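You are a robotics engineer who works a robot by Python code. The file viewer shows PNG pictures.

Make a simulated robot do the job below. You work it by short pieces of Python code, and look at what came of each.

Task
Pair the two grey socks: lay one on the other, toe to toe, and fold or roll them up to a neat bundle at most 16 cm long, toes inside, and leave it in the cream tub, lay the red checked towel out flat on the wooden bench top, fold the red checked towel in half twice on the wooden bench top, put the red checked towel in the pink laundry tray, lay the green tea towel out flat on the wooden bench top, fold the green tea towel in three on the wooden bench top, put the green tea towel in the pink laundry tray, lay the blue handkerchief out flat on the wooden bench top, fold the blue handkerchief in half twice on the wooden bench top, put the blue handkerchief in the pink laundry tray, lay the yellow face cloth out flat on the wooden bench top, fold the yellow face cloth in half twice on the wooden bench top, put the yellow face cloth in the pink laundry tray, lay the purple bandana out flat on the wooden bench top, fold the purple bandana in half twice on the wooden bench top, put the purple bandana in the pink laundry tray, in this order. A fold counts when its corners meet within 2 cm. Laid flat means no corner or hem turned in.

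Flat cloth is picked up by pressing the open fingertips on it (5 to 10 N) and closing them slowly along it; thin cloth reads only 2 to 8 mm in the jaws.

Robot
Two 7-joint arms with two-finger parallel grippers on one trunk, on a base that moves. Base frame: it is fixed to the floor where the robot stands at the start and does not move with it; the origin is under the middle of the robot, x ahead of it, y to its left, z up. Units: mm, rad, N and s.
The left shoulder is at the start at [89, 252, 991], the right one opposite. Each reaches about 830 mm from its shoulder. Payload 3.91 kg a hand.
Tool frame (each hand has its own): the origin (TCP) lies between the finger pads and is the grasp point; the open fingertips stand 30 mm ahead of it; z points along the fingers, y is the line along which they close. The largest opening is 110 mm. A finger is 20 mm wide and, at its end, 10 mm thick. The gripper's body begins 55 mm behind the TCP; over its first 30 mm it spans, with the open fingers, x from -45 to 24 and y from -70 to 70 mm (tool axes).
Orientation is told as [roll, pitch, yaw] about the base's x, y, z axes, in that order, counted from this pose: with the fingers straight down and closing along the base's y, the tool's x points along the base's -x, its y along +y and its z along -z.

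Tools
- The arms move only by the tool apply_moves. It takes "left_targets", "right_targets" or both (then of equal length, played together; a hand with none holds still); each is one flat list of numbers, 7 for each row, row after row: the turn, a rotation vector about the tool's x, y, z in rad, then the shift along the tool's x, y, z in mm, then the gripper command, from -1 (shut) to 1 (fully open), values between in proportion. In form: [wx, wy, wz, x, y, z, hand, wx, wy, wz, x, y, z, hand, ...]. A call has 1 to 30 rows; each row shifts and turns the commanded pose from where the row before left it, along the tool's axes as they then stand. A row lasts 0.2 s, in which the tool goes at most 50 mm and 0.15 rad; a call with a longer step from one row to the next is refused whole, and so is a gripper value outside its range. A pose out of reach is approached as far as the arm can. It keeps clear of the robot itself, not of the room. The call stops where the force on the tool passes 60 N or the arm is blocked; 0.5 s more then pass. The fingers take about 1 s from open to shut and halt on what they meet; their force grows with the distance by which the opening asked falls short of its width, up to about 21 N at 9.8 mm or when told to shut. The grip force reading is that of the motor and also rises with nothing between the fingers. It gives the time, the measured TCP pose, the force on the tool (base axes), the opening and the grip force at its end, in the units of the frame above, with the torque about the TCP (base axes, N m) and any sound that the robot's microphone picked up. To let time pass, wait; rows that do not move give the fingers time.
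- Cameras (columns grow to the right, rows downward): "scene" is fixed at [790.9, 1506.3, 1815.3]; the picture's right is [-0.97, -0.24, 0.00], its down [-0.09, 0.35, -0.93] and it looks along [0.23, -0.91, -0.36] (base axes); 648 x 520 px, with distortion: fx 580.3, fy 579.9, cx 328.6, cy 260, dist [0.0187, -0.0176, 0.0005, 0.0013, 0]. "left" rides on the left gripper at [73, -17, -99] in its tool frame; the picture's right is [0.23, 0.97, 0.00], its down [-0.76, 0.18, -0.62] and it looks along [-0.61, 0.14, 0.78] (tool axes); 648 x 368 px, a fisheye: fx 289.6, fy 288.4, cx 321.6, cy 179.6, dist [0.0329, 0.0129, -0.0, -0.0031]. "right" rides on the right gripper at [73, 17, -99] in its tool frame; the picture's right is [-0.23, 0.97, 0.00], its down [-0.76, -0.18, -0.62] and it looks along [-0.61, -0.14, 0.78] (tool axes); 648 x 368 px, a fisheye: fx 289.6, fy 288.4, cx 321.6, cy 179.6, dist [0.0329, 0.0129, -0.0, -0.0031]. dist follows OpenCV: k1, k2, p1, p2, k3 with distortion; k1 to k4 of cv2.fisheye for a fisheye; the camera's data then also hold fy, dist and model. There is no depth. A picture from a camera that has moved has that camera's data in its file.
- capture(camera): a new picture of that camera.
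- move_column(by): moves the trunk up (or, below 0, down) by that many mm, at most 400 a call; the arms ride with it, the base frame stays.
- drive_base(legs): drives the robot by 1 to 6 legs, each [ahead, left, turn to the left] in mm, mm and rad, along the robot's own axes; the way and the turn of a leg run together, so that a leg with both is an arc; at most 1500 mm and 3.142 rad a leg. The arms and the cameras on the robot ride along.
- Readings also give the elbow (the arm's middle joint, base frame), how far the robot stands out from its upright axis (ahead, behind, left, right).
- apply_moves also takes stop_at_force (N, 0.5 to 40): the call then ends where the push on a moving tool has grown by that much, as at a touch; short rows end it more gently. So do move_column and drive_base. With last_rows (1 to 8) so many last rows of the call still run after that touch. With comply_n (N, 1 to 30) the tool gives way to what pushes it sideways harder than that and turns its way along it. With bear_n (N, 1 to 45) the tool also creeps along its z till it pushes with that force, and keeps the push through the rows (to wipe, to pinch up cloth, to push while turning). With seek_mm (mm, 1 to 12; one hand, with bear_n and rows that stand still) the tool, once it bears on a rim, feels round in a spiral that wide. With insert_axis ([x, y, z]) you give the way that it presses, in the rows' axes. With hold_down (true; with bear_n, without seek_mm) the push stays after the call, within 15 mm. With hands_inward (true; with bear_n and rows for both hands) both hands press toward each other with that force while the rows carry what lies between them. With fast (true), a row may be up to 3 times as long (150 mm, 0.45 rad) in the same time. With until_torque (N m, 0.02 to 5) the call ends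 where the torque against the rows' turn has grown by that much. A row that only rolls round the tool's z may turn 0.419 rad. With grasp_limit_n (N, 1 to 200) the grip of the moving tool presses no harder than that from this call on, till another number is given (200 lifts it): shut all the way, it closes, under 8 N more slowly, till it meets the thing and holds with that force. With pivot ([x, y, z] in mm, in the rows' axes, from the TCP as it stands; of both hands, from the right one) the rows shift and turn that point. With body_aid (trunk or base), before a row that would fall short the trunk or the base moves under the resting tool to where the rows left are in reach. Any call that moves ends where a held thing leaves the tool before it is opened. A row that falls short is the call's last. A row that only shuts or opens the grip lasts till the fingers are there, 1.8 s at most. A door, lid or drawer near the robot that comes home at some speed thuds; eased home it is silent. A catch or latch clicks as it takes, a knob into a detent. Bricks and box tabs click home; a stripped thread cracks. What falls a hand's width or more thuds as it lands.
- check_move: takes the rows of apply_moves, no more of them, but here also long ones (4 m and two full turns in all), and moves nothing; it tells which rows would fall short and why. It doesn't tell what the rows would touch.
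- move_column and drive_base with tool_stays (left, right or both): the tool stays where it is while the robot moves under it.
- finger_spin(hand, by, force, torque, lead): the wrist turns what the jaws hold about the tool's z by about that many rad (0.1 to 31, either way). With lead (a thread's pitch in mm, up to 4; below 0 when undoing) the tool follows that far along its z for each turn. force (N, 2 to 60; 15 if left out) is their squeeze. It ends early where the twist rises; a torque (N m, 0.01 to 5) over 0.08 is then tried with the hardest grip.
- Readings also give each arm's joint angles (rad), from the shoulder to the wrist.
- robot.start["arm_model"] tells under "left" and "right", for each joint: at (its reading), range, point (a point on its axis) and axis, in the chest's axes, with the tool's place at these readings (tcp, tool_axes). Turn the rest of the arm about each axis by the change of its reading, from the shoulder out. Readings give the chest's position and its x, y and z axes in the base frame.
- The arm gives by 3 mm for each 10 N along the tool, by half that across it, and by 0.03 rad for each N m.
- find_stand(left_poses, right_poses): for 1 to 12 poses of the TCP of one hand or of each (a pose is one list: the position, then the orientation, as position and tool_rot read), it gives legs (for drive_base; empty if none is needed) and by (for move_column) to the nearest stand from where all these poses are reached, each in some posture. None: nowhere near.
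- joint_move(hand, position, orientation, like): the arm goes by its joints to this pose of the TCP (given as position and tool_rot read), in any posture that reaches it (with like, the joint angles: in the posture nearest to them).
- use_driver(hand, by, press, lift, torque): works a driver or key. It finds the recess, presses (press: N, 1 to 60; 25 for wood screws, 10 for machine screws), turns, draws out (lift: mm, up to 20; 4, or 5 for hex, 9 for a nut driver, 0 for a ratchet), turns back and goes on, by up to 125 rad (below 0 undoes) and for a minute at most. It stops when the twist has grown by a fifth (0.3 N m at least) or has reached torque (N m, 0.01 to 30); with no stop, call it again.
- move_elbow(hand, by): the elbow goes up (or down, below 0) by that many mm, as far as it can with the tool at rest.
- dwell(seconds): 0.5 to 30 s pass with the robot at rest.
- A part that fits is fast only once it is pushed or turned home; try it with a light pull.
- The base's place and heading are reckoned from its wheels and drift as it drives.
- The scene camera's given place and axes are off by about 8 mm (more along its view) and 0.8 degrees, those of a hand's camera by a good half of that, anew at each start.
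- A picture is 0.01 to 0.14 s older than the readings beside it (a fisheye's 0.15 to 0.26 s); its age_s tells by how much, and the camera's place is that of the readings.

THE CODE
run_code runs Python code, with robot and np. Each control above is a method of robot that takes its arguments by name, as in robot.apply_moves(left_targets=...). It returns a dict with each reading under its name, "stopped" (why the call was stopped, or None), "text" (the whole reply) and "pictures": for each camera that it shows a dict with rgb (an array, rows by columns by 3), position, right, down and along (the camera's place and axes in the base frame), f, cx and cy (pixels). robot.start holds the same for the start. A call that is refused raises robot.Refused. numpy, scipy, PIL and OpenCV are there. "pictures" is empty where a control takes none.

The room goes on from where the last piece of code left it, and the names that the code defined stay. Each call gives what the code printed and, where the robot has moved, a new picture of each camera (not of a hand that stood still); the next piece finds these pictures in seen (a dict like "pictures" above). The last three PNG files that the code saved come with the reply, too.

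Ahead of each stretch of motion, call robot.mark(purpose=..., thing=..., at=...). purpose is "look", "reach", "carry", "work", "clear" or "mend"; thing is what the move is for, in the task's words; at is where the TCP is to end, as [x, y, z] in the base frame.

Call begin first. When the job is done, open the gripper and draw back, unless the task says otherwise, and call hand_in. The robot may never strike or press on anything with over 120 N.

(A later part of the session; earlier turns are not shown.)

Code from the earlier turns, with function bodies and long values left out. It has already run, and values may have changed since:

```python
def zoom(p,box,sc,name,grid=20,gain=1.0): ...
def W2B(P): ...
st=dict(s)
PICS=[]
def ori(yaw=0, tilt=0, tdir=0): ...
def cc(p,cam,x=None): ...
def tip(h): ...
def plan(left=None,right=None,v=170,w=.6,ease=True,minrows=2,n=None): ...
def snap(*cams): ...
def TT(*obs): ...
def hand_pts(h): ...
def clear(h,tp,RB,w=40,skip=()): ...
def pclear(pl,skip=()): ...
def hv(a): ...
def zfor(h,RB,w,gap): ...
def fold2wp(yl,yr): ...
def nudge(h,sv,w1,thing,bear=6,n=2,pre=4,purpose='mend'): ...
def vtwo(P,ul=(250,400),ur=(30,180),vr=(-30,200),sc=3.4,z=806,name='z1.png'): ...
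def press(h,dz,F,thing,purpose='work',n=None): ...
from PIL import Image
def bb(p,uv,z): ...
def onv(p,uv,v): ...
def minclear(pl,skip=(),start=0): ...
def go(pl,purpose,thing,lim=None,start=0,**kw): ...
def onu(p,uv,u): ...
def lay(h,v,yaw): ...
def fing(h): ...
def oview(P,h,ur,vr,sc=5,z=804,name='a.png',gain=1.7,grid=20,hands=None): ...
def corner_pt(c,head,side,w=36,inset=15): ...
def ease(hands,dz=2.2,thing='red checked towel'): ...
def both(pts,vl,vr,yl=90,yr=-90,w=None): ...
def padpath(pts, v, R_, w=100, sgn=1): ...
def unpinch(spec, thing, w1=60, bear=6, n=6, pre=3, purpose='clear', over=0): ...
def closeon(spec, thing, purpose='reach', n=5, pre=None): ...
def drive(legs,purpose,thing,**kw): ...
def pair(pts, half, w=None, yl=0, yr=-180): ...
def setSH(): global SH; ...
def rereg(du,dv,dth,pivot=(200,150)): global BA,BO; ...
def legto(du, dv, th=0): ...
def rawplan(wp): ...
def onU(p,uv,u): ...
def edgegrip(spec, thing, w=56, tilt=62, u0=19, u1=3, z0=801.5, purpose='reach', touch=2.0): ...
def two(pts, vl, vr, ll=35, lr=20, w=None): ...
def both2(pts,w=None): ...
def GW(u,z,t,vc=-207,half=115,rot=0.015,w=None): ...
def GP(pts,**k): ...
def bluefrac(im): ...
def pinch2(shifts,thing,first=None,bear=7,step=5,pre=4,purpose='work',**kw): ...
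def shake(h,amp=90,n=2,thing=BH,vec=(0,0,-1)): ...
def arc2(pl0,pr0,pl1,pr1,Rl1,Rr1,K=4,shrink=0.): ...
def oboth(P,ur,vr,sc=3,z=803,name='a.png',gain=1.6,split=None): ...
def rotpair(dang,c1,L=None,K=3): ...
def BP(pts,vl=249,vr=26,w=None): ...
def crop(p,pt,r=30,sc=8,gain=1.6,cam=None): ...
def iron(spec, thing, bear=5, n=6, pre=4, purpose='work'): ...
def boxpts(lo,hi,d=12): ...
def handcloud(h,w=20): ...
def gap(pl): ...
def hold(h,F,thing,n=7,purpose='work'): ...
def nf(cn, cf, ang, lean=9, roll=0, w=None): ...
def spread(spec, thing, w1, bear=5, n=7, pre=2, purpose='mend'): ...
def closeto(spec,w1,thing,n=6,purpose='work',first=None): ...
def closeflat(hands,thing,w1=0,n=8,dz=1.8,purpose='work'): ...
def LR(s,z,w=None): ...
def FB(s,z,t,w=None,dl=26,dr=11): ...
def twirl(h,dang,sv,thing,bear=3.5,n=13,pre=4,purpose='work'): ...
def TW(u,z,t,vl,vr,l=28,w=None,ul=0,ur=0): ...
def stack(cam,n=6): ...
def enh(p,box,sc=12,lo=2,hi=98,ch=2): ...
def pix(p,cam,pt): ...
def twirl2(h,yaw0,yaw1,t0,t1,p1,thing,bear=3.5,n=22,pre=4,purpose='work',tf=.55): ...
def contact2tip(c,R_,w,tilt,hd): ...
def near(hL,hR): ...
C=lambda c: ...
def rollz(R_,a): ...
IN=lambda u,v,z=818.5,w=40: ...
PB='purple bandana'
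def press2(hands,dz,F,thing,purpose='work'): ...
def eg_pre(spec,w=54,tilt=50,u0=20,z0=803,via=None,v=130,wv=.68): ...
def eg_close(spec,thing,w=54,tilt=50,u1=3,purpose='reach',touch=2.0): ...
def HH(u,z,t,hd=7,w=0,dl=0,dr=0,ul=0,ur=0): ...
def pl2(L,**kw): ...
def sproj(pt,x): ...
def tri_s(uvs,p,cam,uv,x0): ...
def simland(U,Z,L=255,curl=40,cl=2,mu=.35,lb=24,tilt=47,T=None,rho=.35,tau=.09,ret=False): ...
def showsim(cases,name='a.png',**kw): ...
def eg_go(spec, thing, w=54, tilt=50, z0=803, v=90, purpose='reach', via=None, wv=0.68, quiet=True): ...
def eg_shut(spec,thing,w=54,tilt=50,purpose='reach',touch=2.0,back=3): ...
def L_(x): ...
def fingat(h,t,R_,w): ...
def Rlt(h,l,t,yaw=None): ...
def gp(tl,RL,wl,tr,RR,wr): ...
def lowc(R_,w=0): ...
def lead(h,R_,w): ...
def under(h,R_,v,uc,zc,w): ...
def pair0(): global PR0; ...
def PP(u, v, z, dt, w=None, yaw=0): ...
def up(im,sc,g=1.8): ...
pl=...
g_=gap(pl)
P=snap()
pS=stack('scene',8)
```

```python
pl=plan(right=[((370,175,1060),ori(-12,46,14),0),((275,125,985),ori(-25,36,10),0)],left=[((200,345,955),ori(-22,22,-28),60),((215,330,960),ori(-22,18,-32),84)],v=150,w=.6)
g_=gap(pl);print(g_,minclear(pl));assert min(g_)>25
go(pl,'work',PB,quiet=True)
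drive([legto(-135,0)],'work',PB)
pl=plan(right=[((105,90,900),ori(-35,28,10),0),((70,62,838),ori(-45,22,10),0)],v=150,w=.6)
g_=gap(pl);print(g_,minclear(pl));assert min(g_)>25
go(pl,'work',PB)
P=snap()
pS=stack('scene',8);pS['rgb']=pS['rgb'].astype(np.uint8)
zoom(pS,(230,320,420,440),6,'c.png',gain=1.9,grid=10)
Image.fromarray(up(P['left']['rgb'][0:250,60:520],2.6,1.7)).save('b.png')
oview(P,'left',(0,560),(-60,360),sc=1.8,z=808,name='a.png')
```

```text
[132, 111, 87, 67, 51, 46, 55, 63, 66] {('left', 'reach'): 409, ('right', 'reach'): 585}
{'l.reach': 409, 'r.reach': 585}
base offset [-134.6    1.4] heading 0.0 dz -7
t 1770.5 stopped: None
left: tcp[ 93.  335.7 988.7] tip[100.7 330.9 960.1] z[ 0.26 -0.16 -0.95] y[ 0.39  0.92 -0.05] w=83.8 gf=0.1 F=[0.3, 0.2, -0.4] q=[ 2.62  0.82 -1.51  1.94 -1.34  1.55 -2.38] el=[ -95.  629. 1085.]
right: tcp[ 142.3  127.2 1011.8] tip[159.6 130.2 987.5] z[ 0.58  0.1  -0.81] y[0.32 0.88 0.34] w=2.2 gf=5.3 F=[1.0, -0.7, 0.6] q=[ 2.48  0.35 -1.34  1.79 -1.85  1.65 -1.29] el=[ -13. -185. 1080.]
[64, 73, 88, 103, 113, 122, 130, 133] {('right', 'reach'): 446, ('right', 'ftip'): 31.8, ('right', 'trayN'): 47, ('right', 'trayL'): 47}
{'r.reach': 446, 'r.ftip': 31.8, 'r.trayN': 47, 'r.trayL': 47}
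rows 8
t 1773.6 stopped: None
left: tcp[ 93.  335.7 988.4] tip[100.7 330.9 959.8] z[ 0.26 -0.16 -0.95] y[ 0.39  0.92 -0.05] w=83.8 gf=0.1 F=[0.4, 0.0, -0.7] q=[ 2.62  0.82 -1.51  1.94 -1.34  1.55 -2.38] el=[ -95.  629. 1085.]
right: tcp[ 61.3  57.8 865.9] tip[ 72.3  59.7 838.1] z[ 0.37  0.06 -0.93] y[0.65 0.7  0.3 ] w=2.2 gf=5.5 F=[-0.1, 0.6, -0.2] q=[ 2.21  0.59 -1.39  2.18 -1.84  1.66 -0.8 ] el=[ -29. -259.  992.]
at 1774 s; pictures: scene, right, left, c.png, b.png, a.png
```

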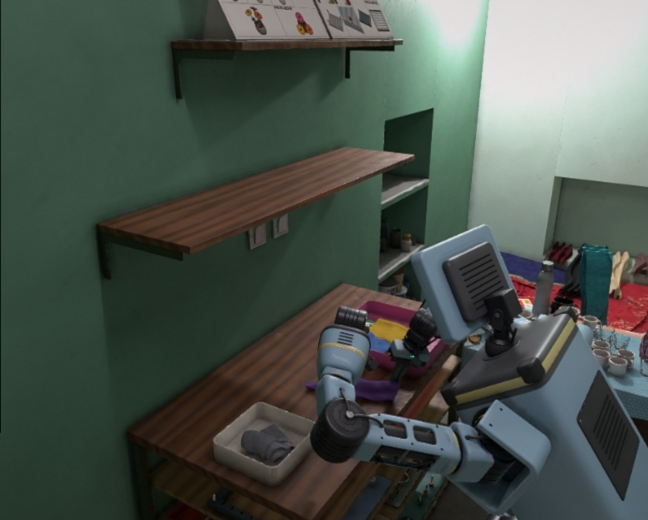

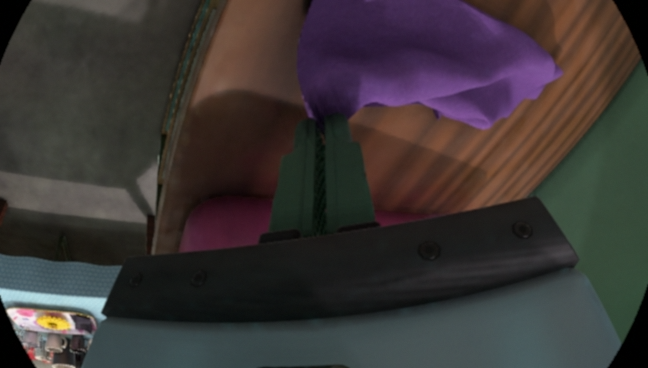

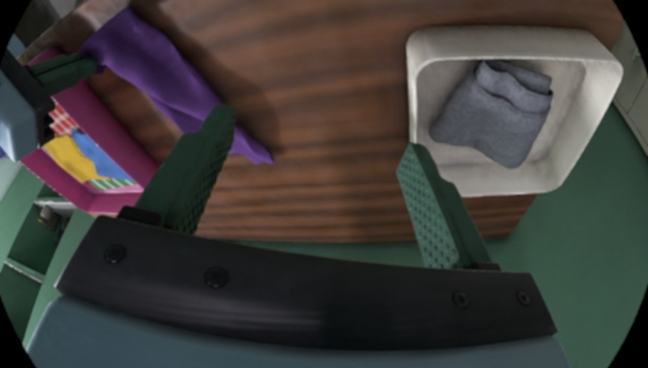

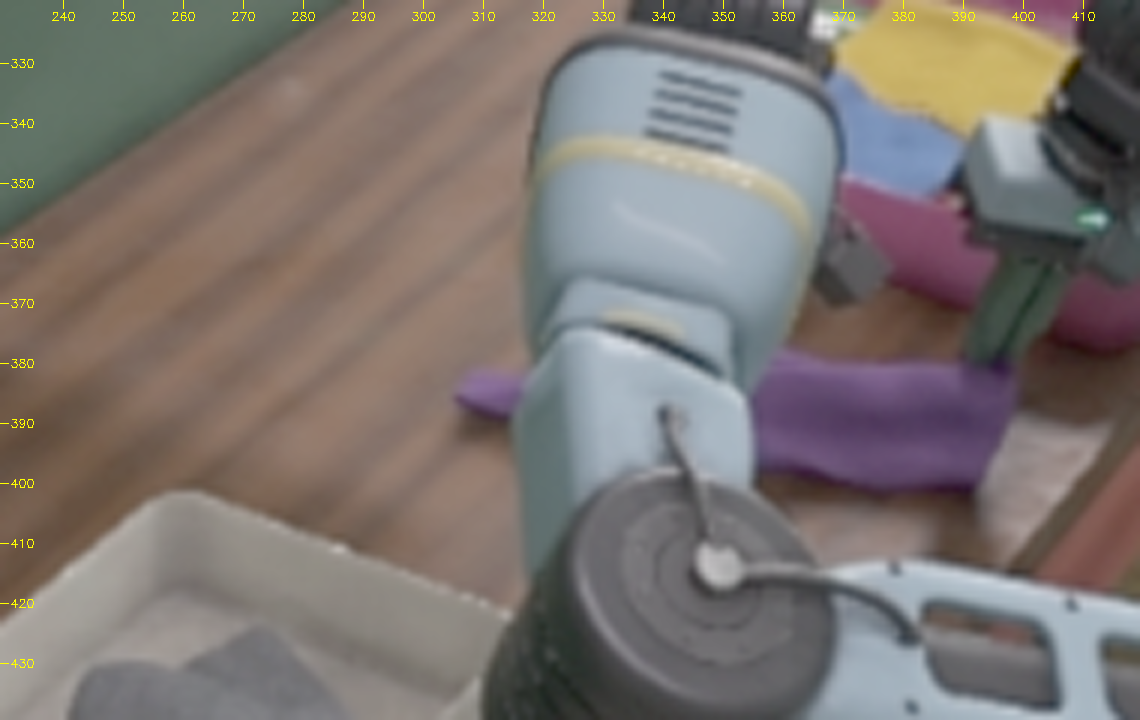

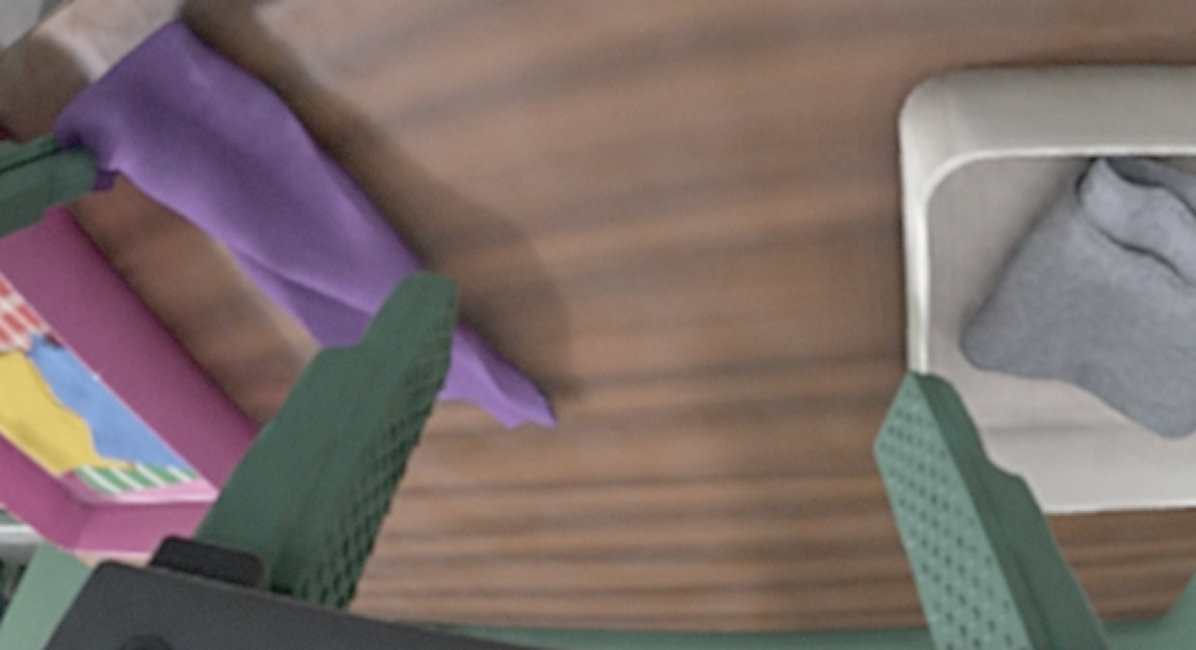

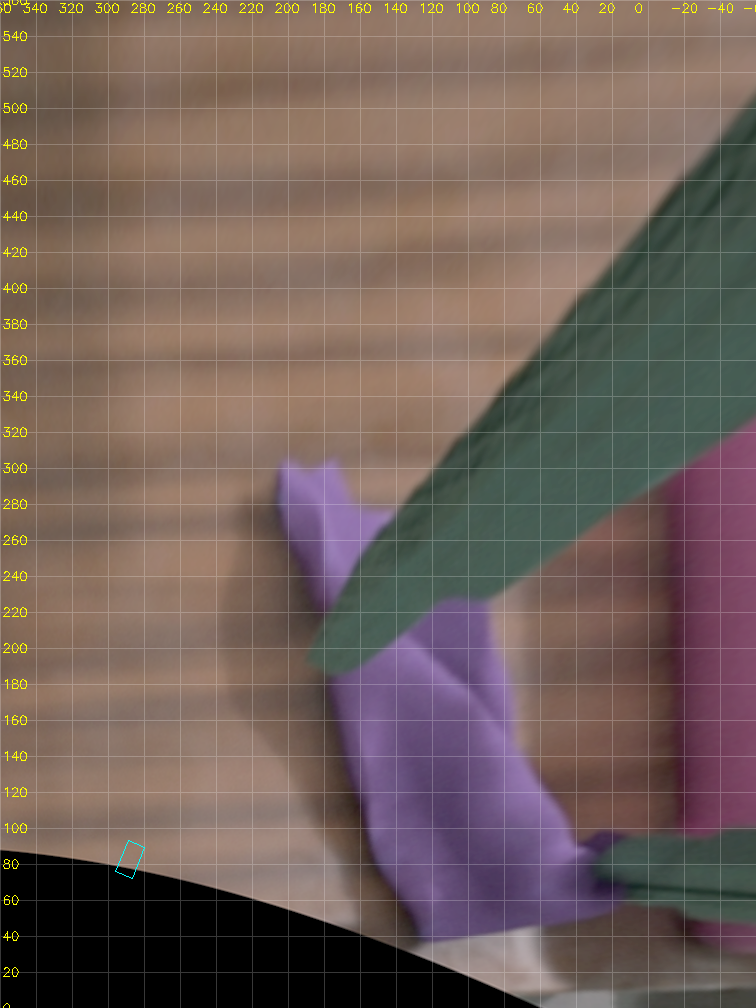

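```python
pl=plan(left=[((170,250,950),ori(20,12,-40),90),((200,190,930),ori(60,8,-60),96)],v=150,w=.7)
g_=gap(pl);print(g_,minclear(pl));assert min(g_)>20
go(pl,'reach',PB)
pL=stack('left',6);pR=stack('right',6);pS=stack('scene',6)
for q in(pL,pR,pS): q['rgb']=q['rgb'].astype(np.uint8)
P={'left':pL,'right':pR};PICS.append((P,dict(st)))
Image.fromarray(up(pL['rgb'][0:240,130:600],2.8,1.8)).save('b.png')
Image.fromarray(up(pR['rgb'][0:150,280:580],4,1.8)).save('c.png')
oview(P,'left',(0,360),(-20,280),sc=2.8,z=810,name='a.png')
```

```text
[132, 129, 120, 106, 102, 100, 104, 102, 100, 96, 91, 89] {('left', 'reach'): 565}
{'l.reach': 565}
rows 12
t 1777.0 stopped: None
left: tcp[197.1 193.1 959.9] tip[199.2 189.5 930.2] z[ 0.07 -0.12 -0.99] y[-0.86  0.49 -0.12] w=95.9 gf=0.2 F=[-0.4, -0.7, 0.4] q=[ 2.56  0.22 -1.66  1.18 -1.23  1.55 -1.13] el=[ -13.  447. 1100.]
right: tcp[ 60.8  57.9 866. ] tip[ 71.8  59.8 838.2] z[ 0.37  0.06 -0.93] y[0.65 0.7  0.3 ] w=2.4 gf=5.5 F=[0.1, -0.9, 0.9] q=[ 2.21  0.59 -1.39  2.18 -1.85  1.66 -0.8 ] el=[ -30. -258.  993.]
at 1777 s; pictures: scene, left, b.png, c.png, a.png
```

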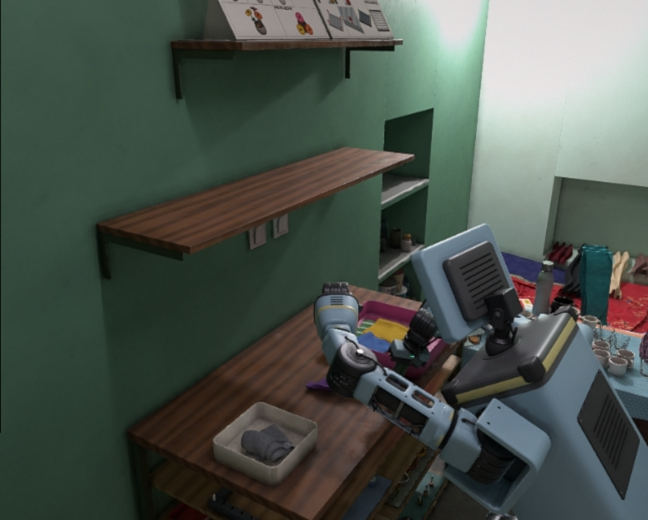

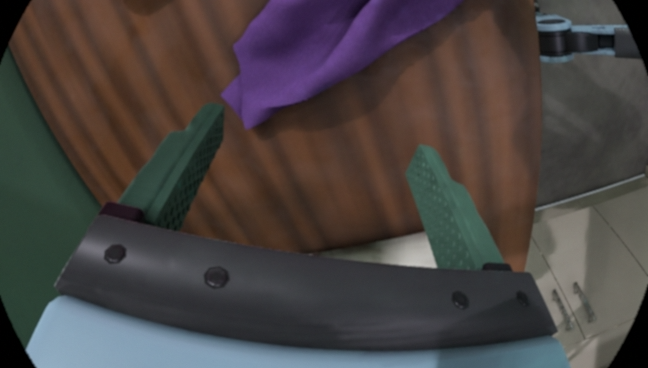

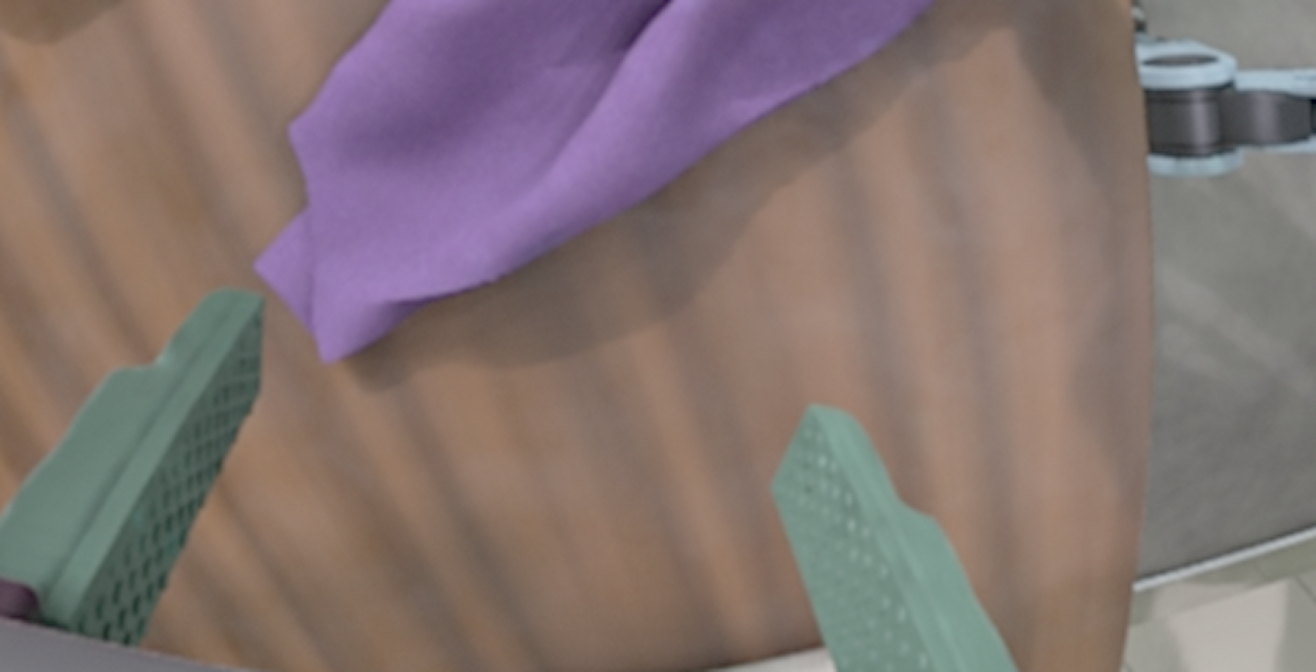

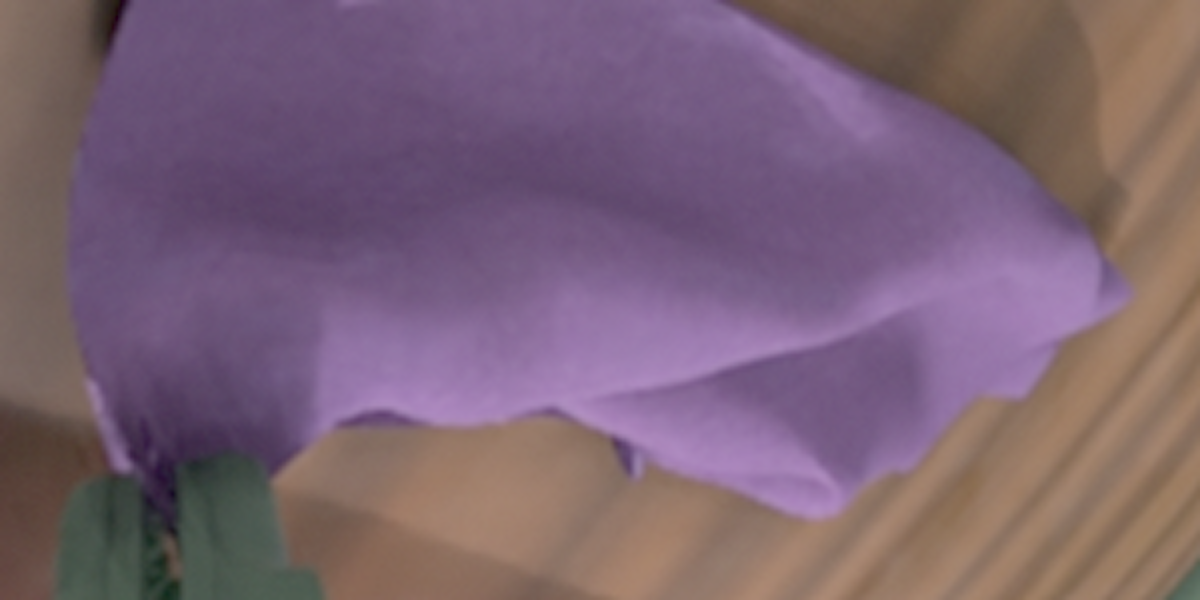

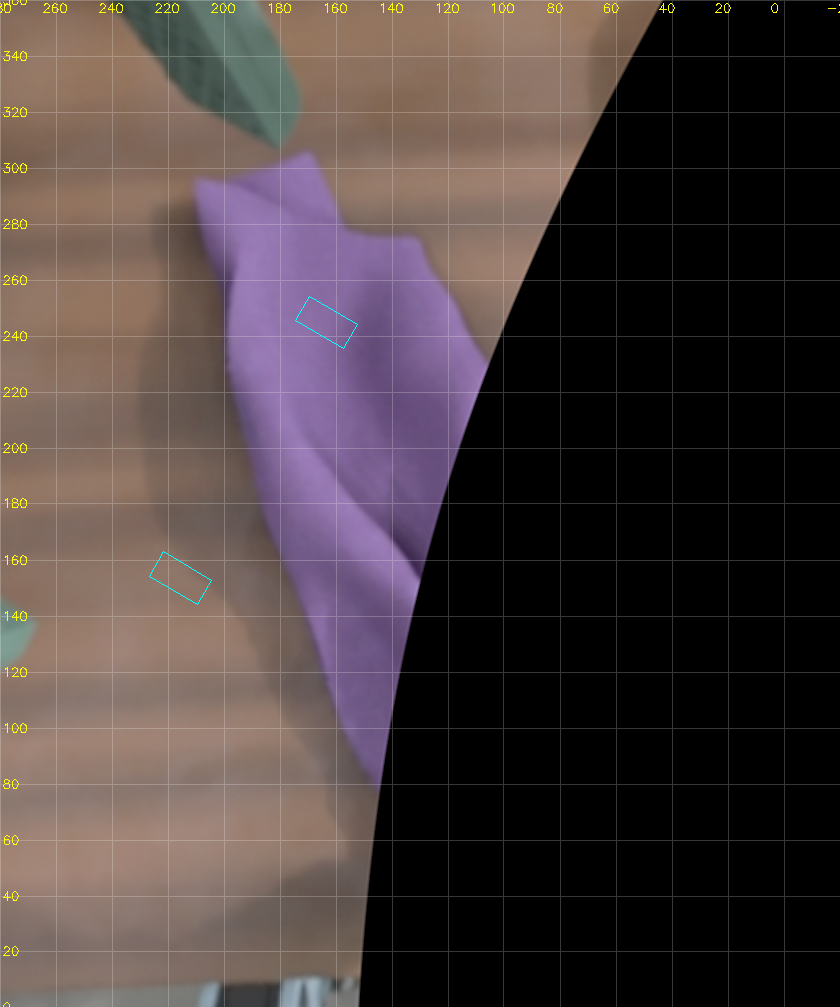

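```python
pc=cc(pR,'right');print(W2B(pR['position']).round())
for nm,uv in [('tip',(439,119)),('tipbase',(434,109)),('fold',(485,129)),('pt',(506,117)),('corner',(536,99)),('pt2',(562,72)),('e',(420,102)),('e2',(372,105))]:
    print(nm,[L_(bb(pc,uv,z)) for z in(803,812,825)])
print(TT((pR,'right',(536,99)),(pL,'left',(221,95))),TT((pR,'right',(506,117)),(pL,'left',(234,46))),TT((pR,'right',(562,72)),(pL,'left',(247,129))))
P0=PICS[-2][0];Image.fromarray(up(P0['left']['rgb'][0:180,70:290],5,1.9)).save('a.png')
Image.fromarray(up(pR['rgb'][80:140,400:520],10,1.9)).save('b.png')
```

```text
[-15. 119. 947.]
tip [[189, 93, 803], [176, 94, 812], [158, 97, 825]]
tipbase [[175, 98, 803], [163, 99, 812], [146, 101, 825]]
fold [[263, 111, 803], [246, 111, 812], [221, 111, 825]]
pt [[282, 135, 803], [263, 134, 812], [237, 132, 825]]
corner [[311, 175, 803], [291, 172, 812], [262, 166, 825]]
pt2 [[321, 222, 803], [301, 215, 812], [270, 206, 825]]
e [[156, 96, 803], [146, 98, 812], [130, 99, 825]]
e2 [[119, 77, 803], [110, 80, 812], [98, 83, 825]]
(array([308., 173., 805.]), [1.8, 1.8]) (array([275., 133., 806.]), [1.3, 1.3]) (array([291., 210., 816.]), [1.7, 1.7])
at 1777 s; pictures: a.png, b.png
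```

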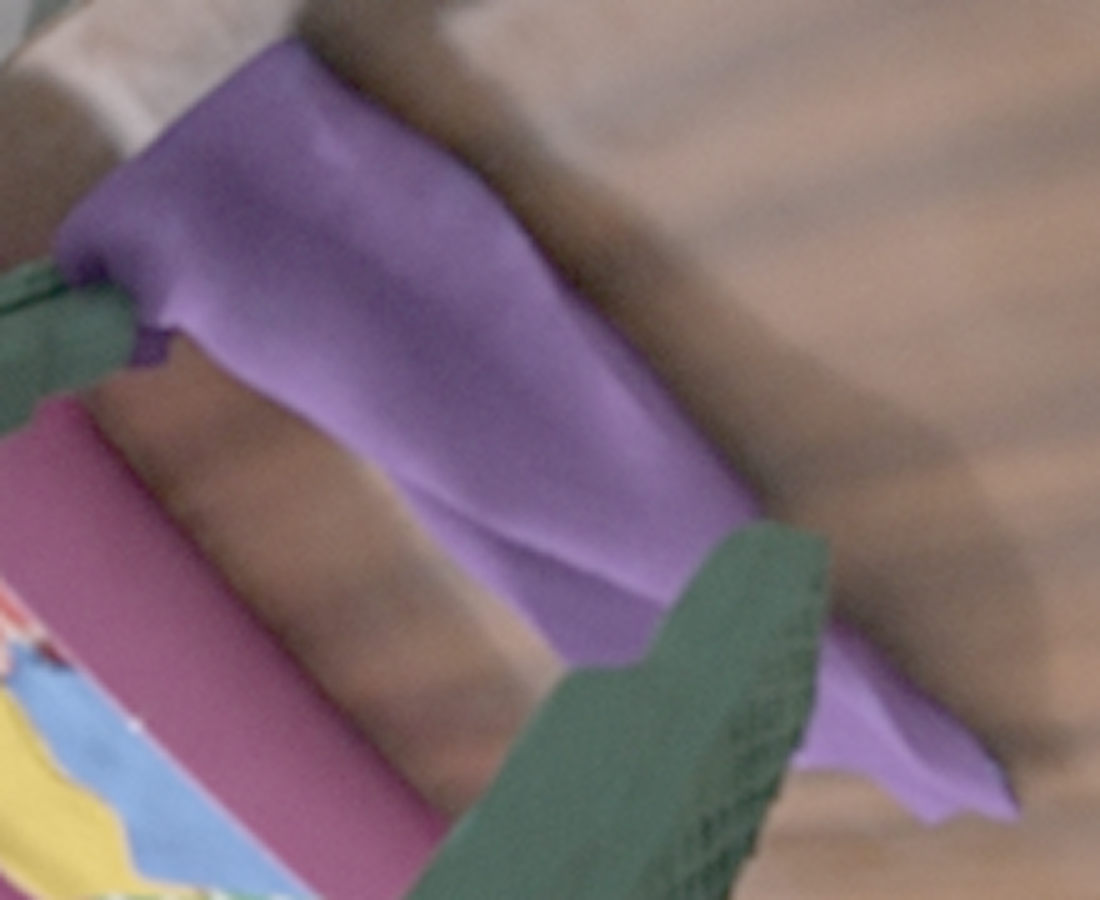

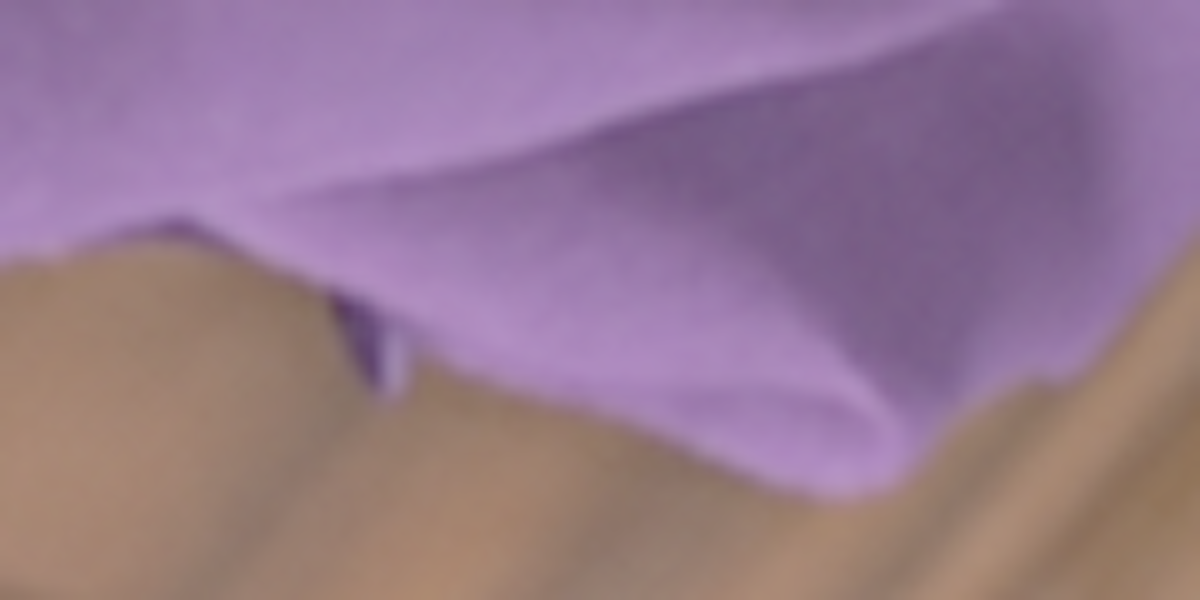

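```python
Rh=ori(123,20,-57)
pl=plan(left=[((240,140,885),ori(100,16,-57),50),((259,122,838),Rh,30)],v=130,w=.7)
g_=gap(pl);print(g_,minclear(pl));assert min(g_)>20
go(pl,'reach',PB)
pL=stack('left',6);pL['rgb']=pL['rgb'].astype(np.uint8);P={'left':pL}
Image.fromarray(up(pL['rgb'][0:240,160:520],3.4,1.8)).save('b.png')
oview(P,'left',(130,340),(40,250),sc=4.2,z=806,name='a.png')
```

```text
[87, 85, 84, 89, 81, 73, 70, 74, 77, 78] {('left', 'reach'): 586, ('left', 'ftip'): 33.6}
{'l.reach': 586, 'l.ftip': 33.6}
rows 10
t 1779.7 stopped: None
left: tcp[253.5 131.4 865.9] tip[259.  122.8 837.7] z[ 0.18 -0.28 -0.94] y[-0.84 -0.54  0.  ] w=30.6 gf=0.2 F=[-0.5, 0.1, -0.3] q=[ 2.4   0.1  -1.74  1.02 -1.3   1.2  -0.1 ] el=[   2.  406. 1046.]
right: tcp[ 60.8  57.9 866. ] tip[ 71.8  59.8 838.2] z[ 0.37  0.06 -0.93] y[0.65 0.7  0.3 ] w=2.4 gf=6.1 F=[0.5, 0.2, -0.6] q=[ 2.21  0.59 -1.39  2.18 -1.85  1.66 -0.8 ] el=[ -30. -258.  993.]
at 1780 s; pictures: scene, left, b.png, a.png
```

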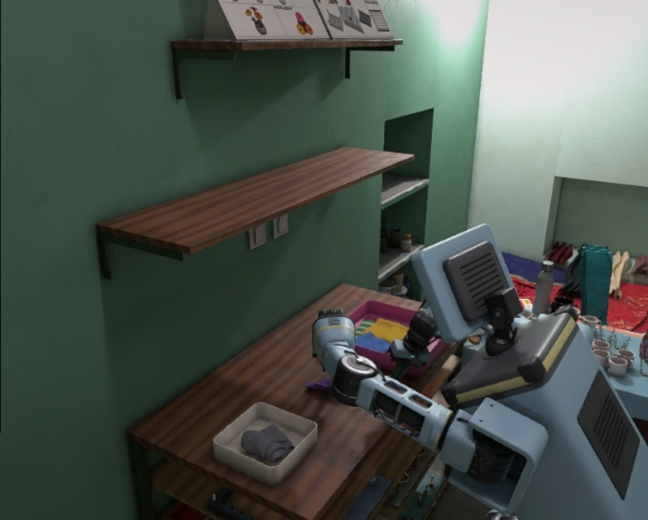

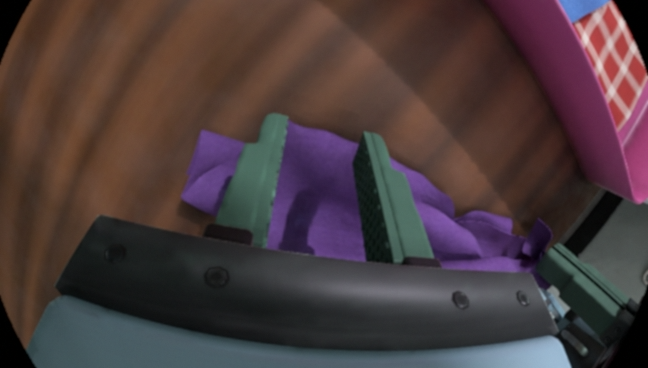

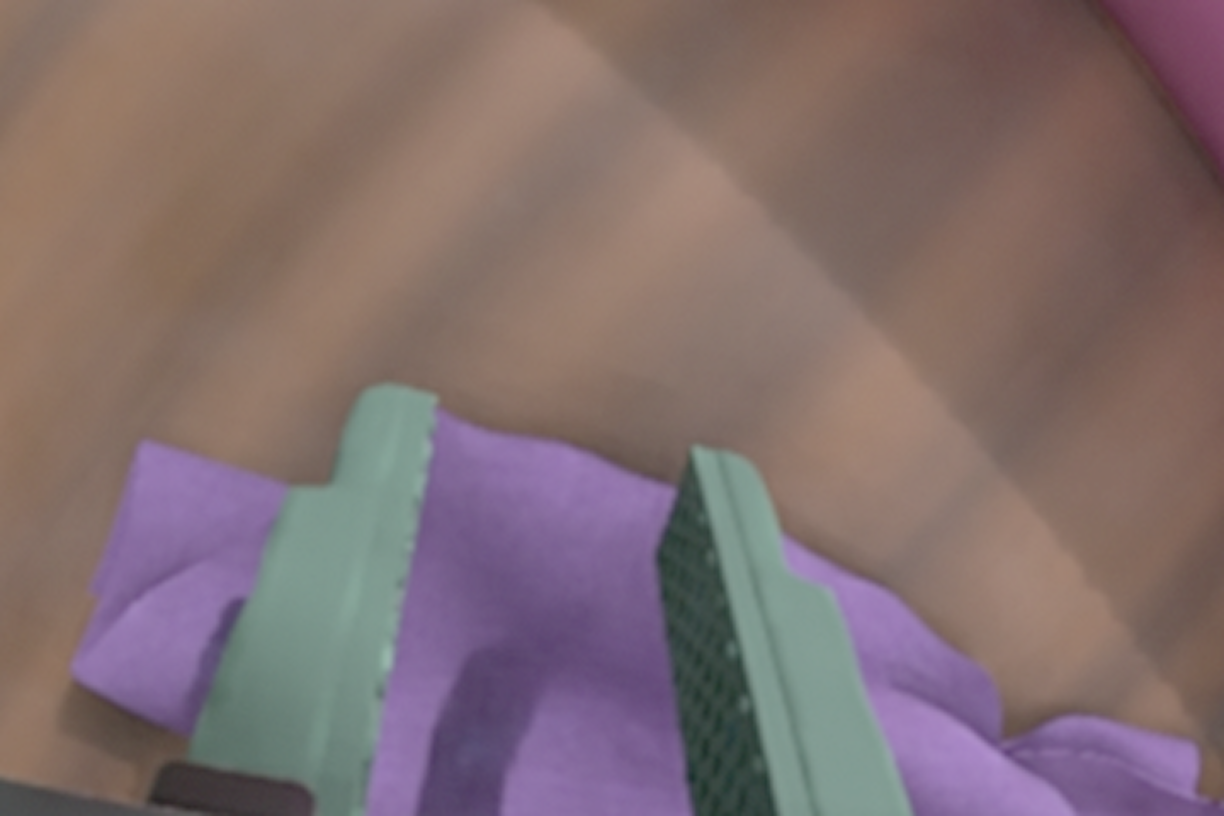

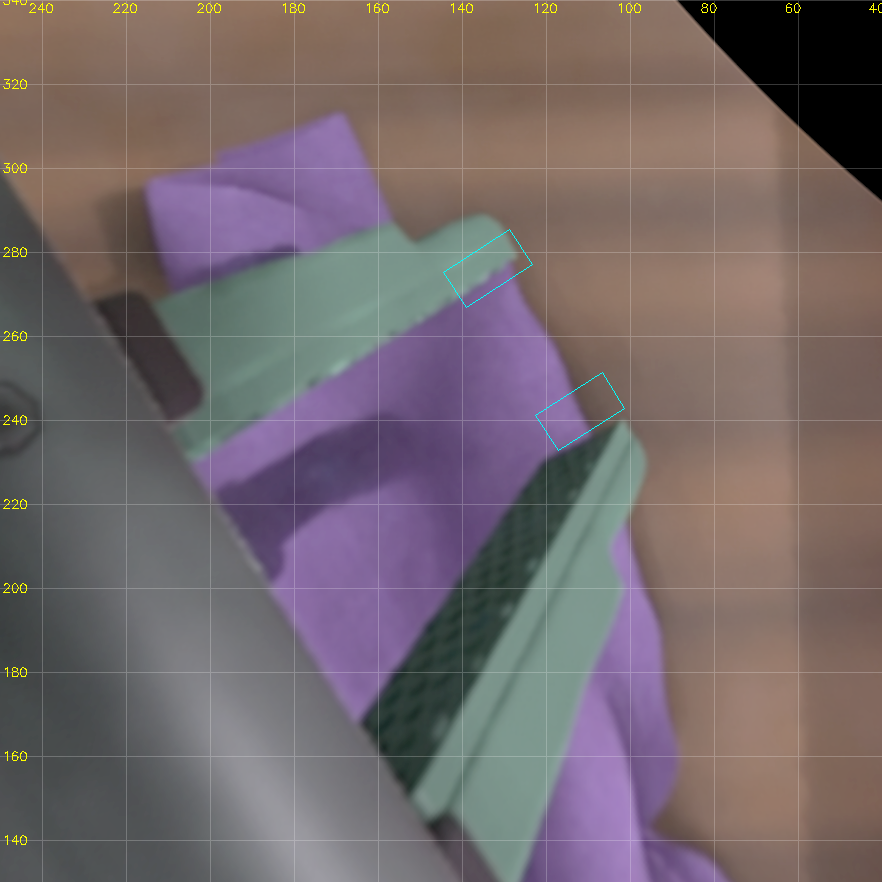

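```python
pl=plan(left=[((258,124,810),Rh,28)],v=80)
go(pl,'reach',PB,quiet=True)
press('left',9,3,PB,purpose='reach',n=3)
pinch2({'left':(0,0,0)},PB,bear=6,pre=2,step=6,purpose='reach')
pL=stack('left',3);pL['rgb']=pL['rgb'].astype(np.uint8)
Image.fromarray(up(pL['rgb'][0:240,160:520],3.4,1.8)).save('b.png')
```

```text
{'l.reach': 586, 'l.ftip': 5.6}
t 1782.4 stopped: stopped in row 3 (left hand): the force on the tool changed by as much as was asked; the commanded pose now lies on the row's line, as far along as the tool got
left: tcp[252.7 133.3 834.5] tip[258.2 124.7 806.3] z[ 0.18 -0.29 -0.94] y[-0.84 -0.54  0.  ] w=28.6 gf=0.1 F=[0.1, 0.0, 1.3] q=[ 2.36  0.11 -1.79  1.05 -1.3   1.13 -0.09] el=[   8.  414. 1037.]
right: tcp[ 60.8  57.9 866.4] tip[ 71.8  59.8 838.6] z[ 0.37  0.06 -0.93] y[0.65 0.7  0.3 ] w=2.7 gf=6.2 F=[1.6, -1.0, -0.3] q=[ 2.2   0.59 -1.39  2.18 -1.85  1.66 -0.8 ] el=[ -32. -256.  993.]
t 1789.8 stopped: None
left: tcp[252.9 132.3 832.6] tip[258.7 123.5 804.5] z[ 0.19 -0.29 -0.94] y[-0.84 -0.55 -0.  ] w=0.1 gf=10.8 F=[-0.1, 0.4, 4.6] q=[ 2.36  0.11 -1.79  1.06 -1.31  1.12 -0.08] el=[   8.  415. 1032.]
right: tcp[ 60.7  59.  866.7] tip[ 71.7  60.9 838.9] z[ 0.37  0.06 -0.93] y[0.65 0.7  0.3 ] w=2.6 gf=5.6 F=[-0.7, 0.1, 0.1] q=[ 2.2   0.59 -1.39  2.18 -1.85  1.66 -0.8 ] el=[ -32. -256.  993.]
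at 1790 s; pictures: scene, left, b.png
```

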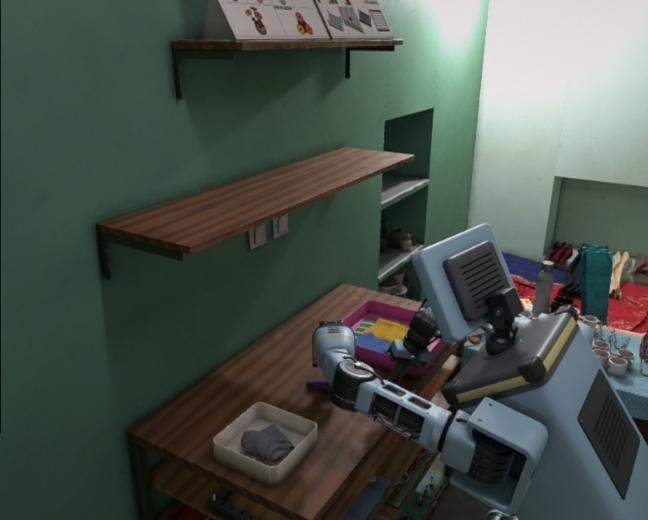

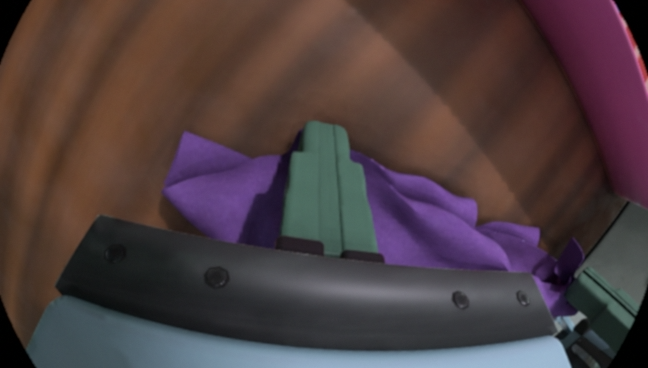

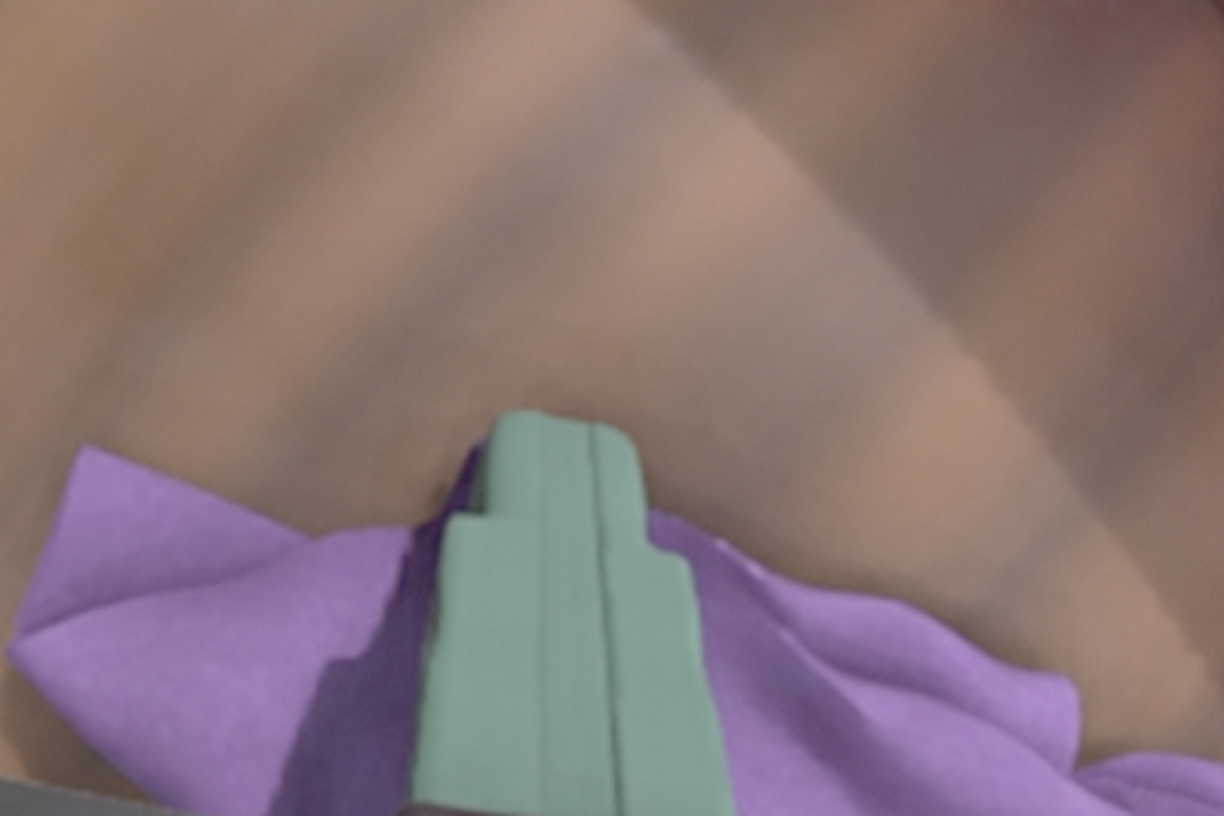

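```python
Rh=ori(123,12,-57)
pl=plan(left=[((258,124,822),None,12),((250,124,826),Rh,52),((250,124,810),Rh,52)],v=70)
print(minclear(pl))
go(pl,'mend',PB,quiet=True)
press('left',10,3,PB,purpose='mend',n=3)
pL=stack('left',3);pL['rgb']=pL['rgb'].astype(np.uint8)
Image.fromarray(up(pL['rgb'][0:240,160:520],3.4,1.8)).save('b.png')
oview({'left':pL},'left',(130,340),(40,250),sc=4.2,z=804,name='a.png')
```

```text
{('left', 'reach'): 601, ('left', 'ftip'): 5.1}
{'l.reach': 601, 'l.ftip': 5.1}
t 1792.5 stopped: stopped in row 3 (left hand): the force on the tool changed by as much as was asked; the commanded pose now lies on the row's line, as far along as the tool got
left: tcp[248.8 130.1 833.9] tip[252.1 124.8 804.6] z[ 0.11 -0.18 -0.98] y[-0.84 -0.54  0.  ] w=53.1 gf=0.8 F=[0.2, -0.4, 0.6] q=[ 2.36  0.   -1.8   0.9  -1.27  1.29 -0.14] el=[   6.  377. 1035.]
right: tcp[ 60.9  59.  866.5] tip[ 71.9  60.9 838.7] z[ 0.37  0.06 -0.93] y[0.65 0.7  0.3 ] w=2.3 gf=6.1 F=[0.1, 0.5, 0.2] q=[ 2.2   0.59 -1.39  2.18 -1.85  1.66 -0.8 ] el=[ -31. -258.  995.]
at 1793 s; pictures: scene, left, b.png, a.png
```

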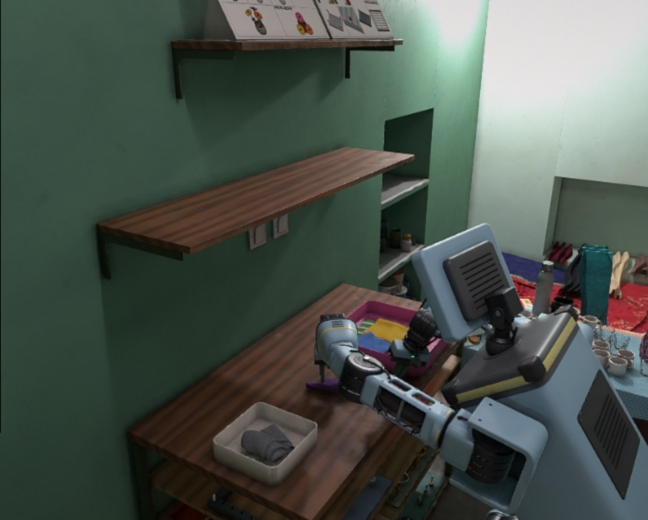

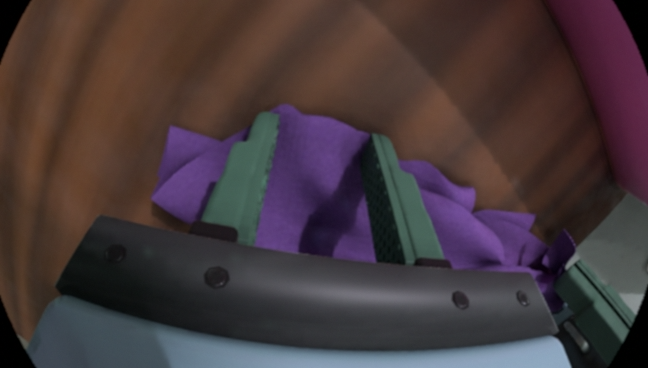

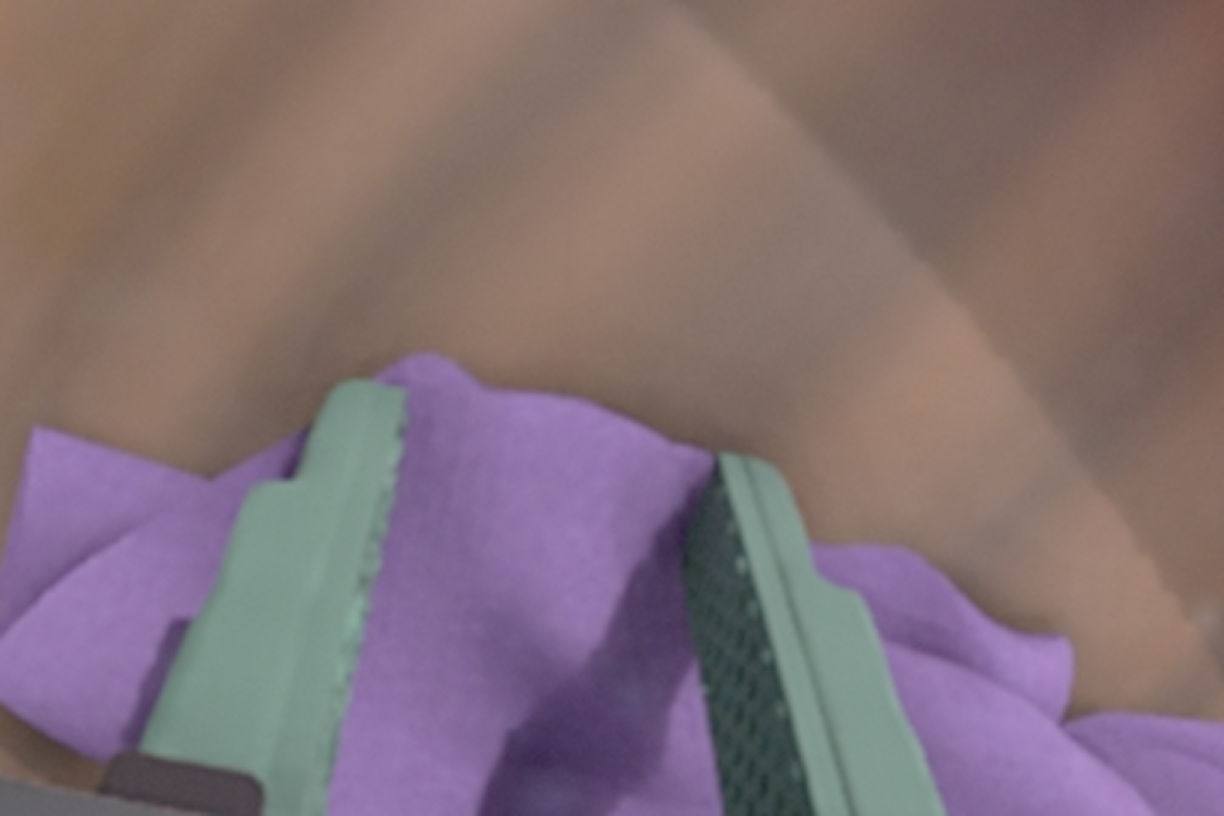

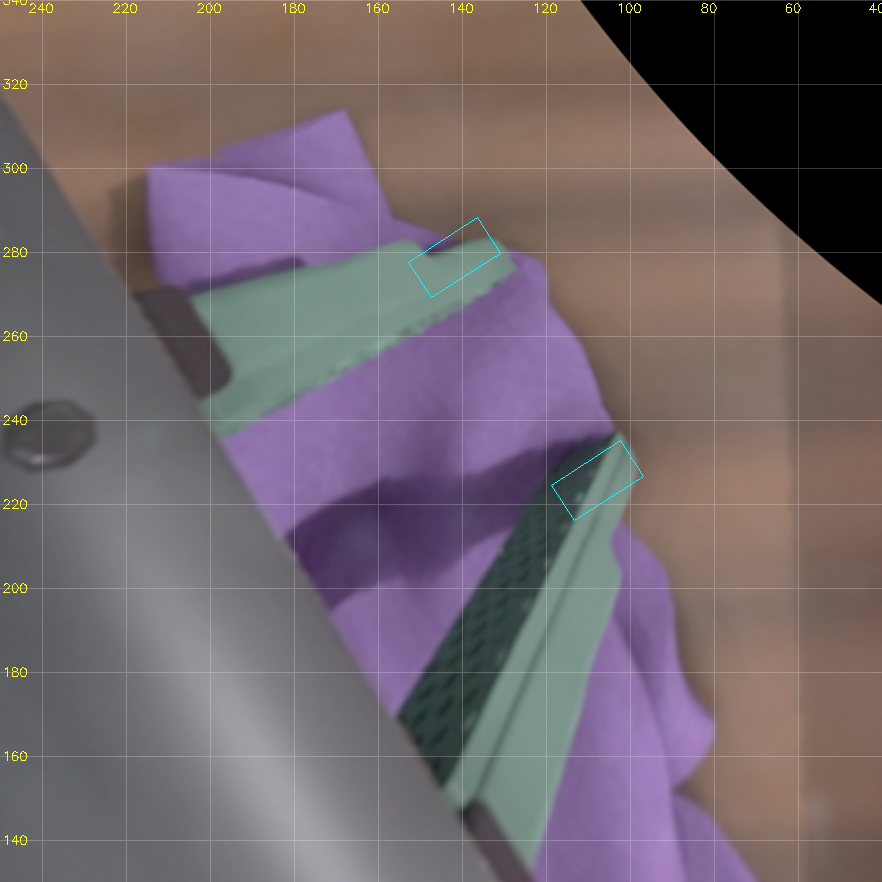

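```python
pinch2({'left':(0,0,0)},PB,bear=7,pre=3,step=6,purpose='mend')
pL=stack('left',3);pL['rgb']=pL['rgb'].astype(np.uint8)
Image.fromarray(up(pL['rgb'][0:260,160:560],3.2,1.8)).save('b.png')
```

```text
t 1796.3 stopped: None
left: tcp[248.4 129.7 833.3] tip[251.6 124.5 803.9] z[ 0.11 -0.17 -0.98] y[-0.84 -0.54  0.  ] w=1.7 gf=18.8 F=[-0.4, -0.1, 7.4] q=[ 2.36 -0.   -1.8   0.89 -1.28  1.29 -0.14] el=[   6.  375. 1036.]
right: tcp[ 60.7  59.  866.7] tip[ 71.7  60.9 838.9] z[ 0.37  0.06 -0.93] y[0.65 0.7  0.3 ] w=2.3 gf=5.7 F=[-0.1, 0.8, -0.2] q=[ 2.2   0.59 -1.39  2.18 -1.85  1.66 -0.8 ] el=[ -30. -258.  995.]
at 1796 s; pictures: scene, left, b.png
```

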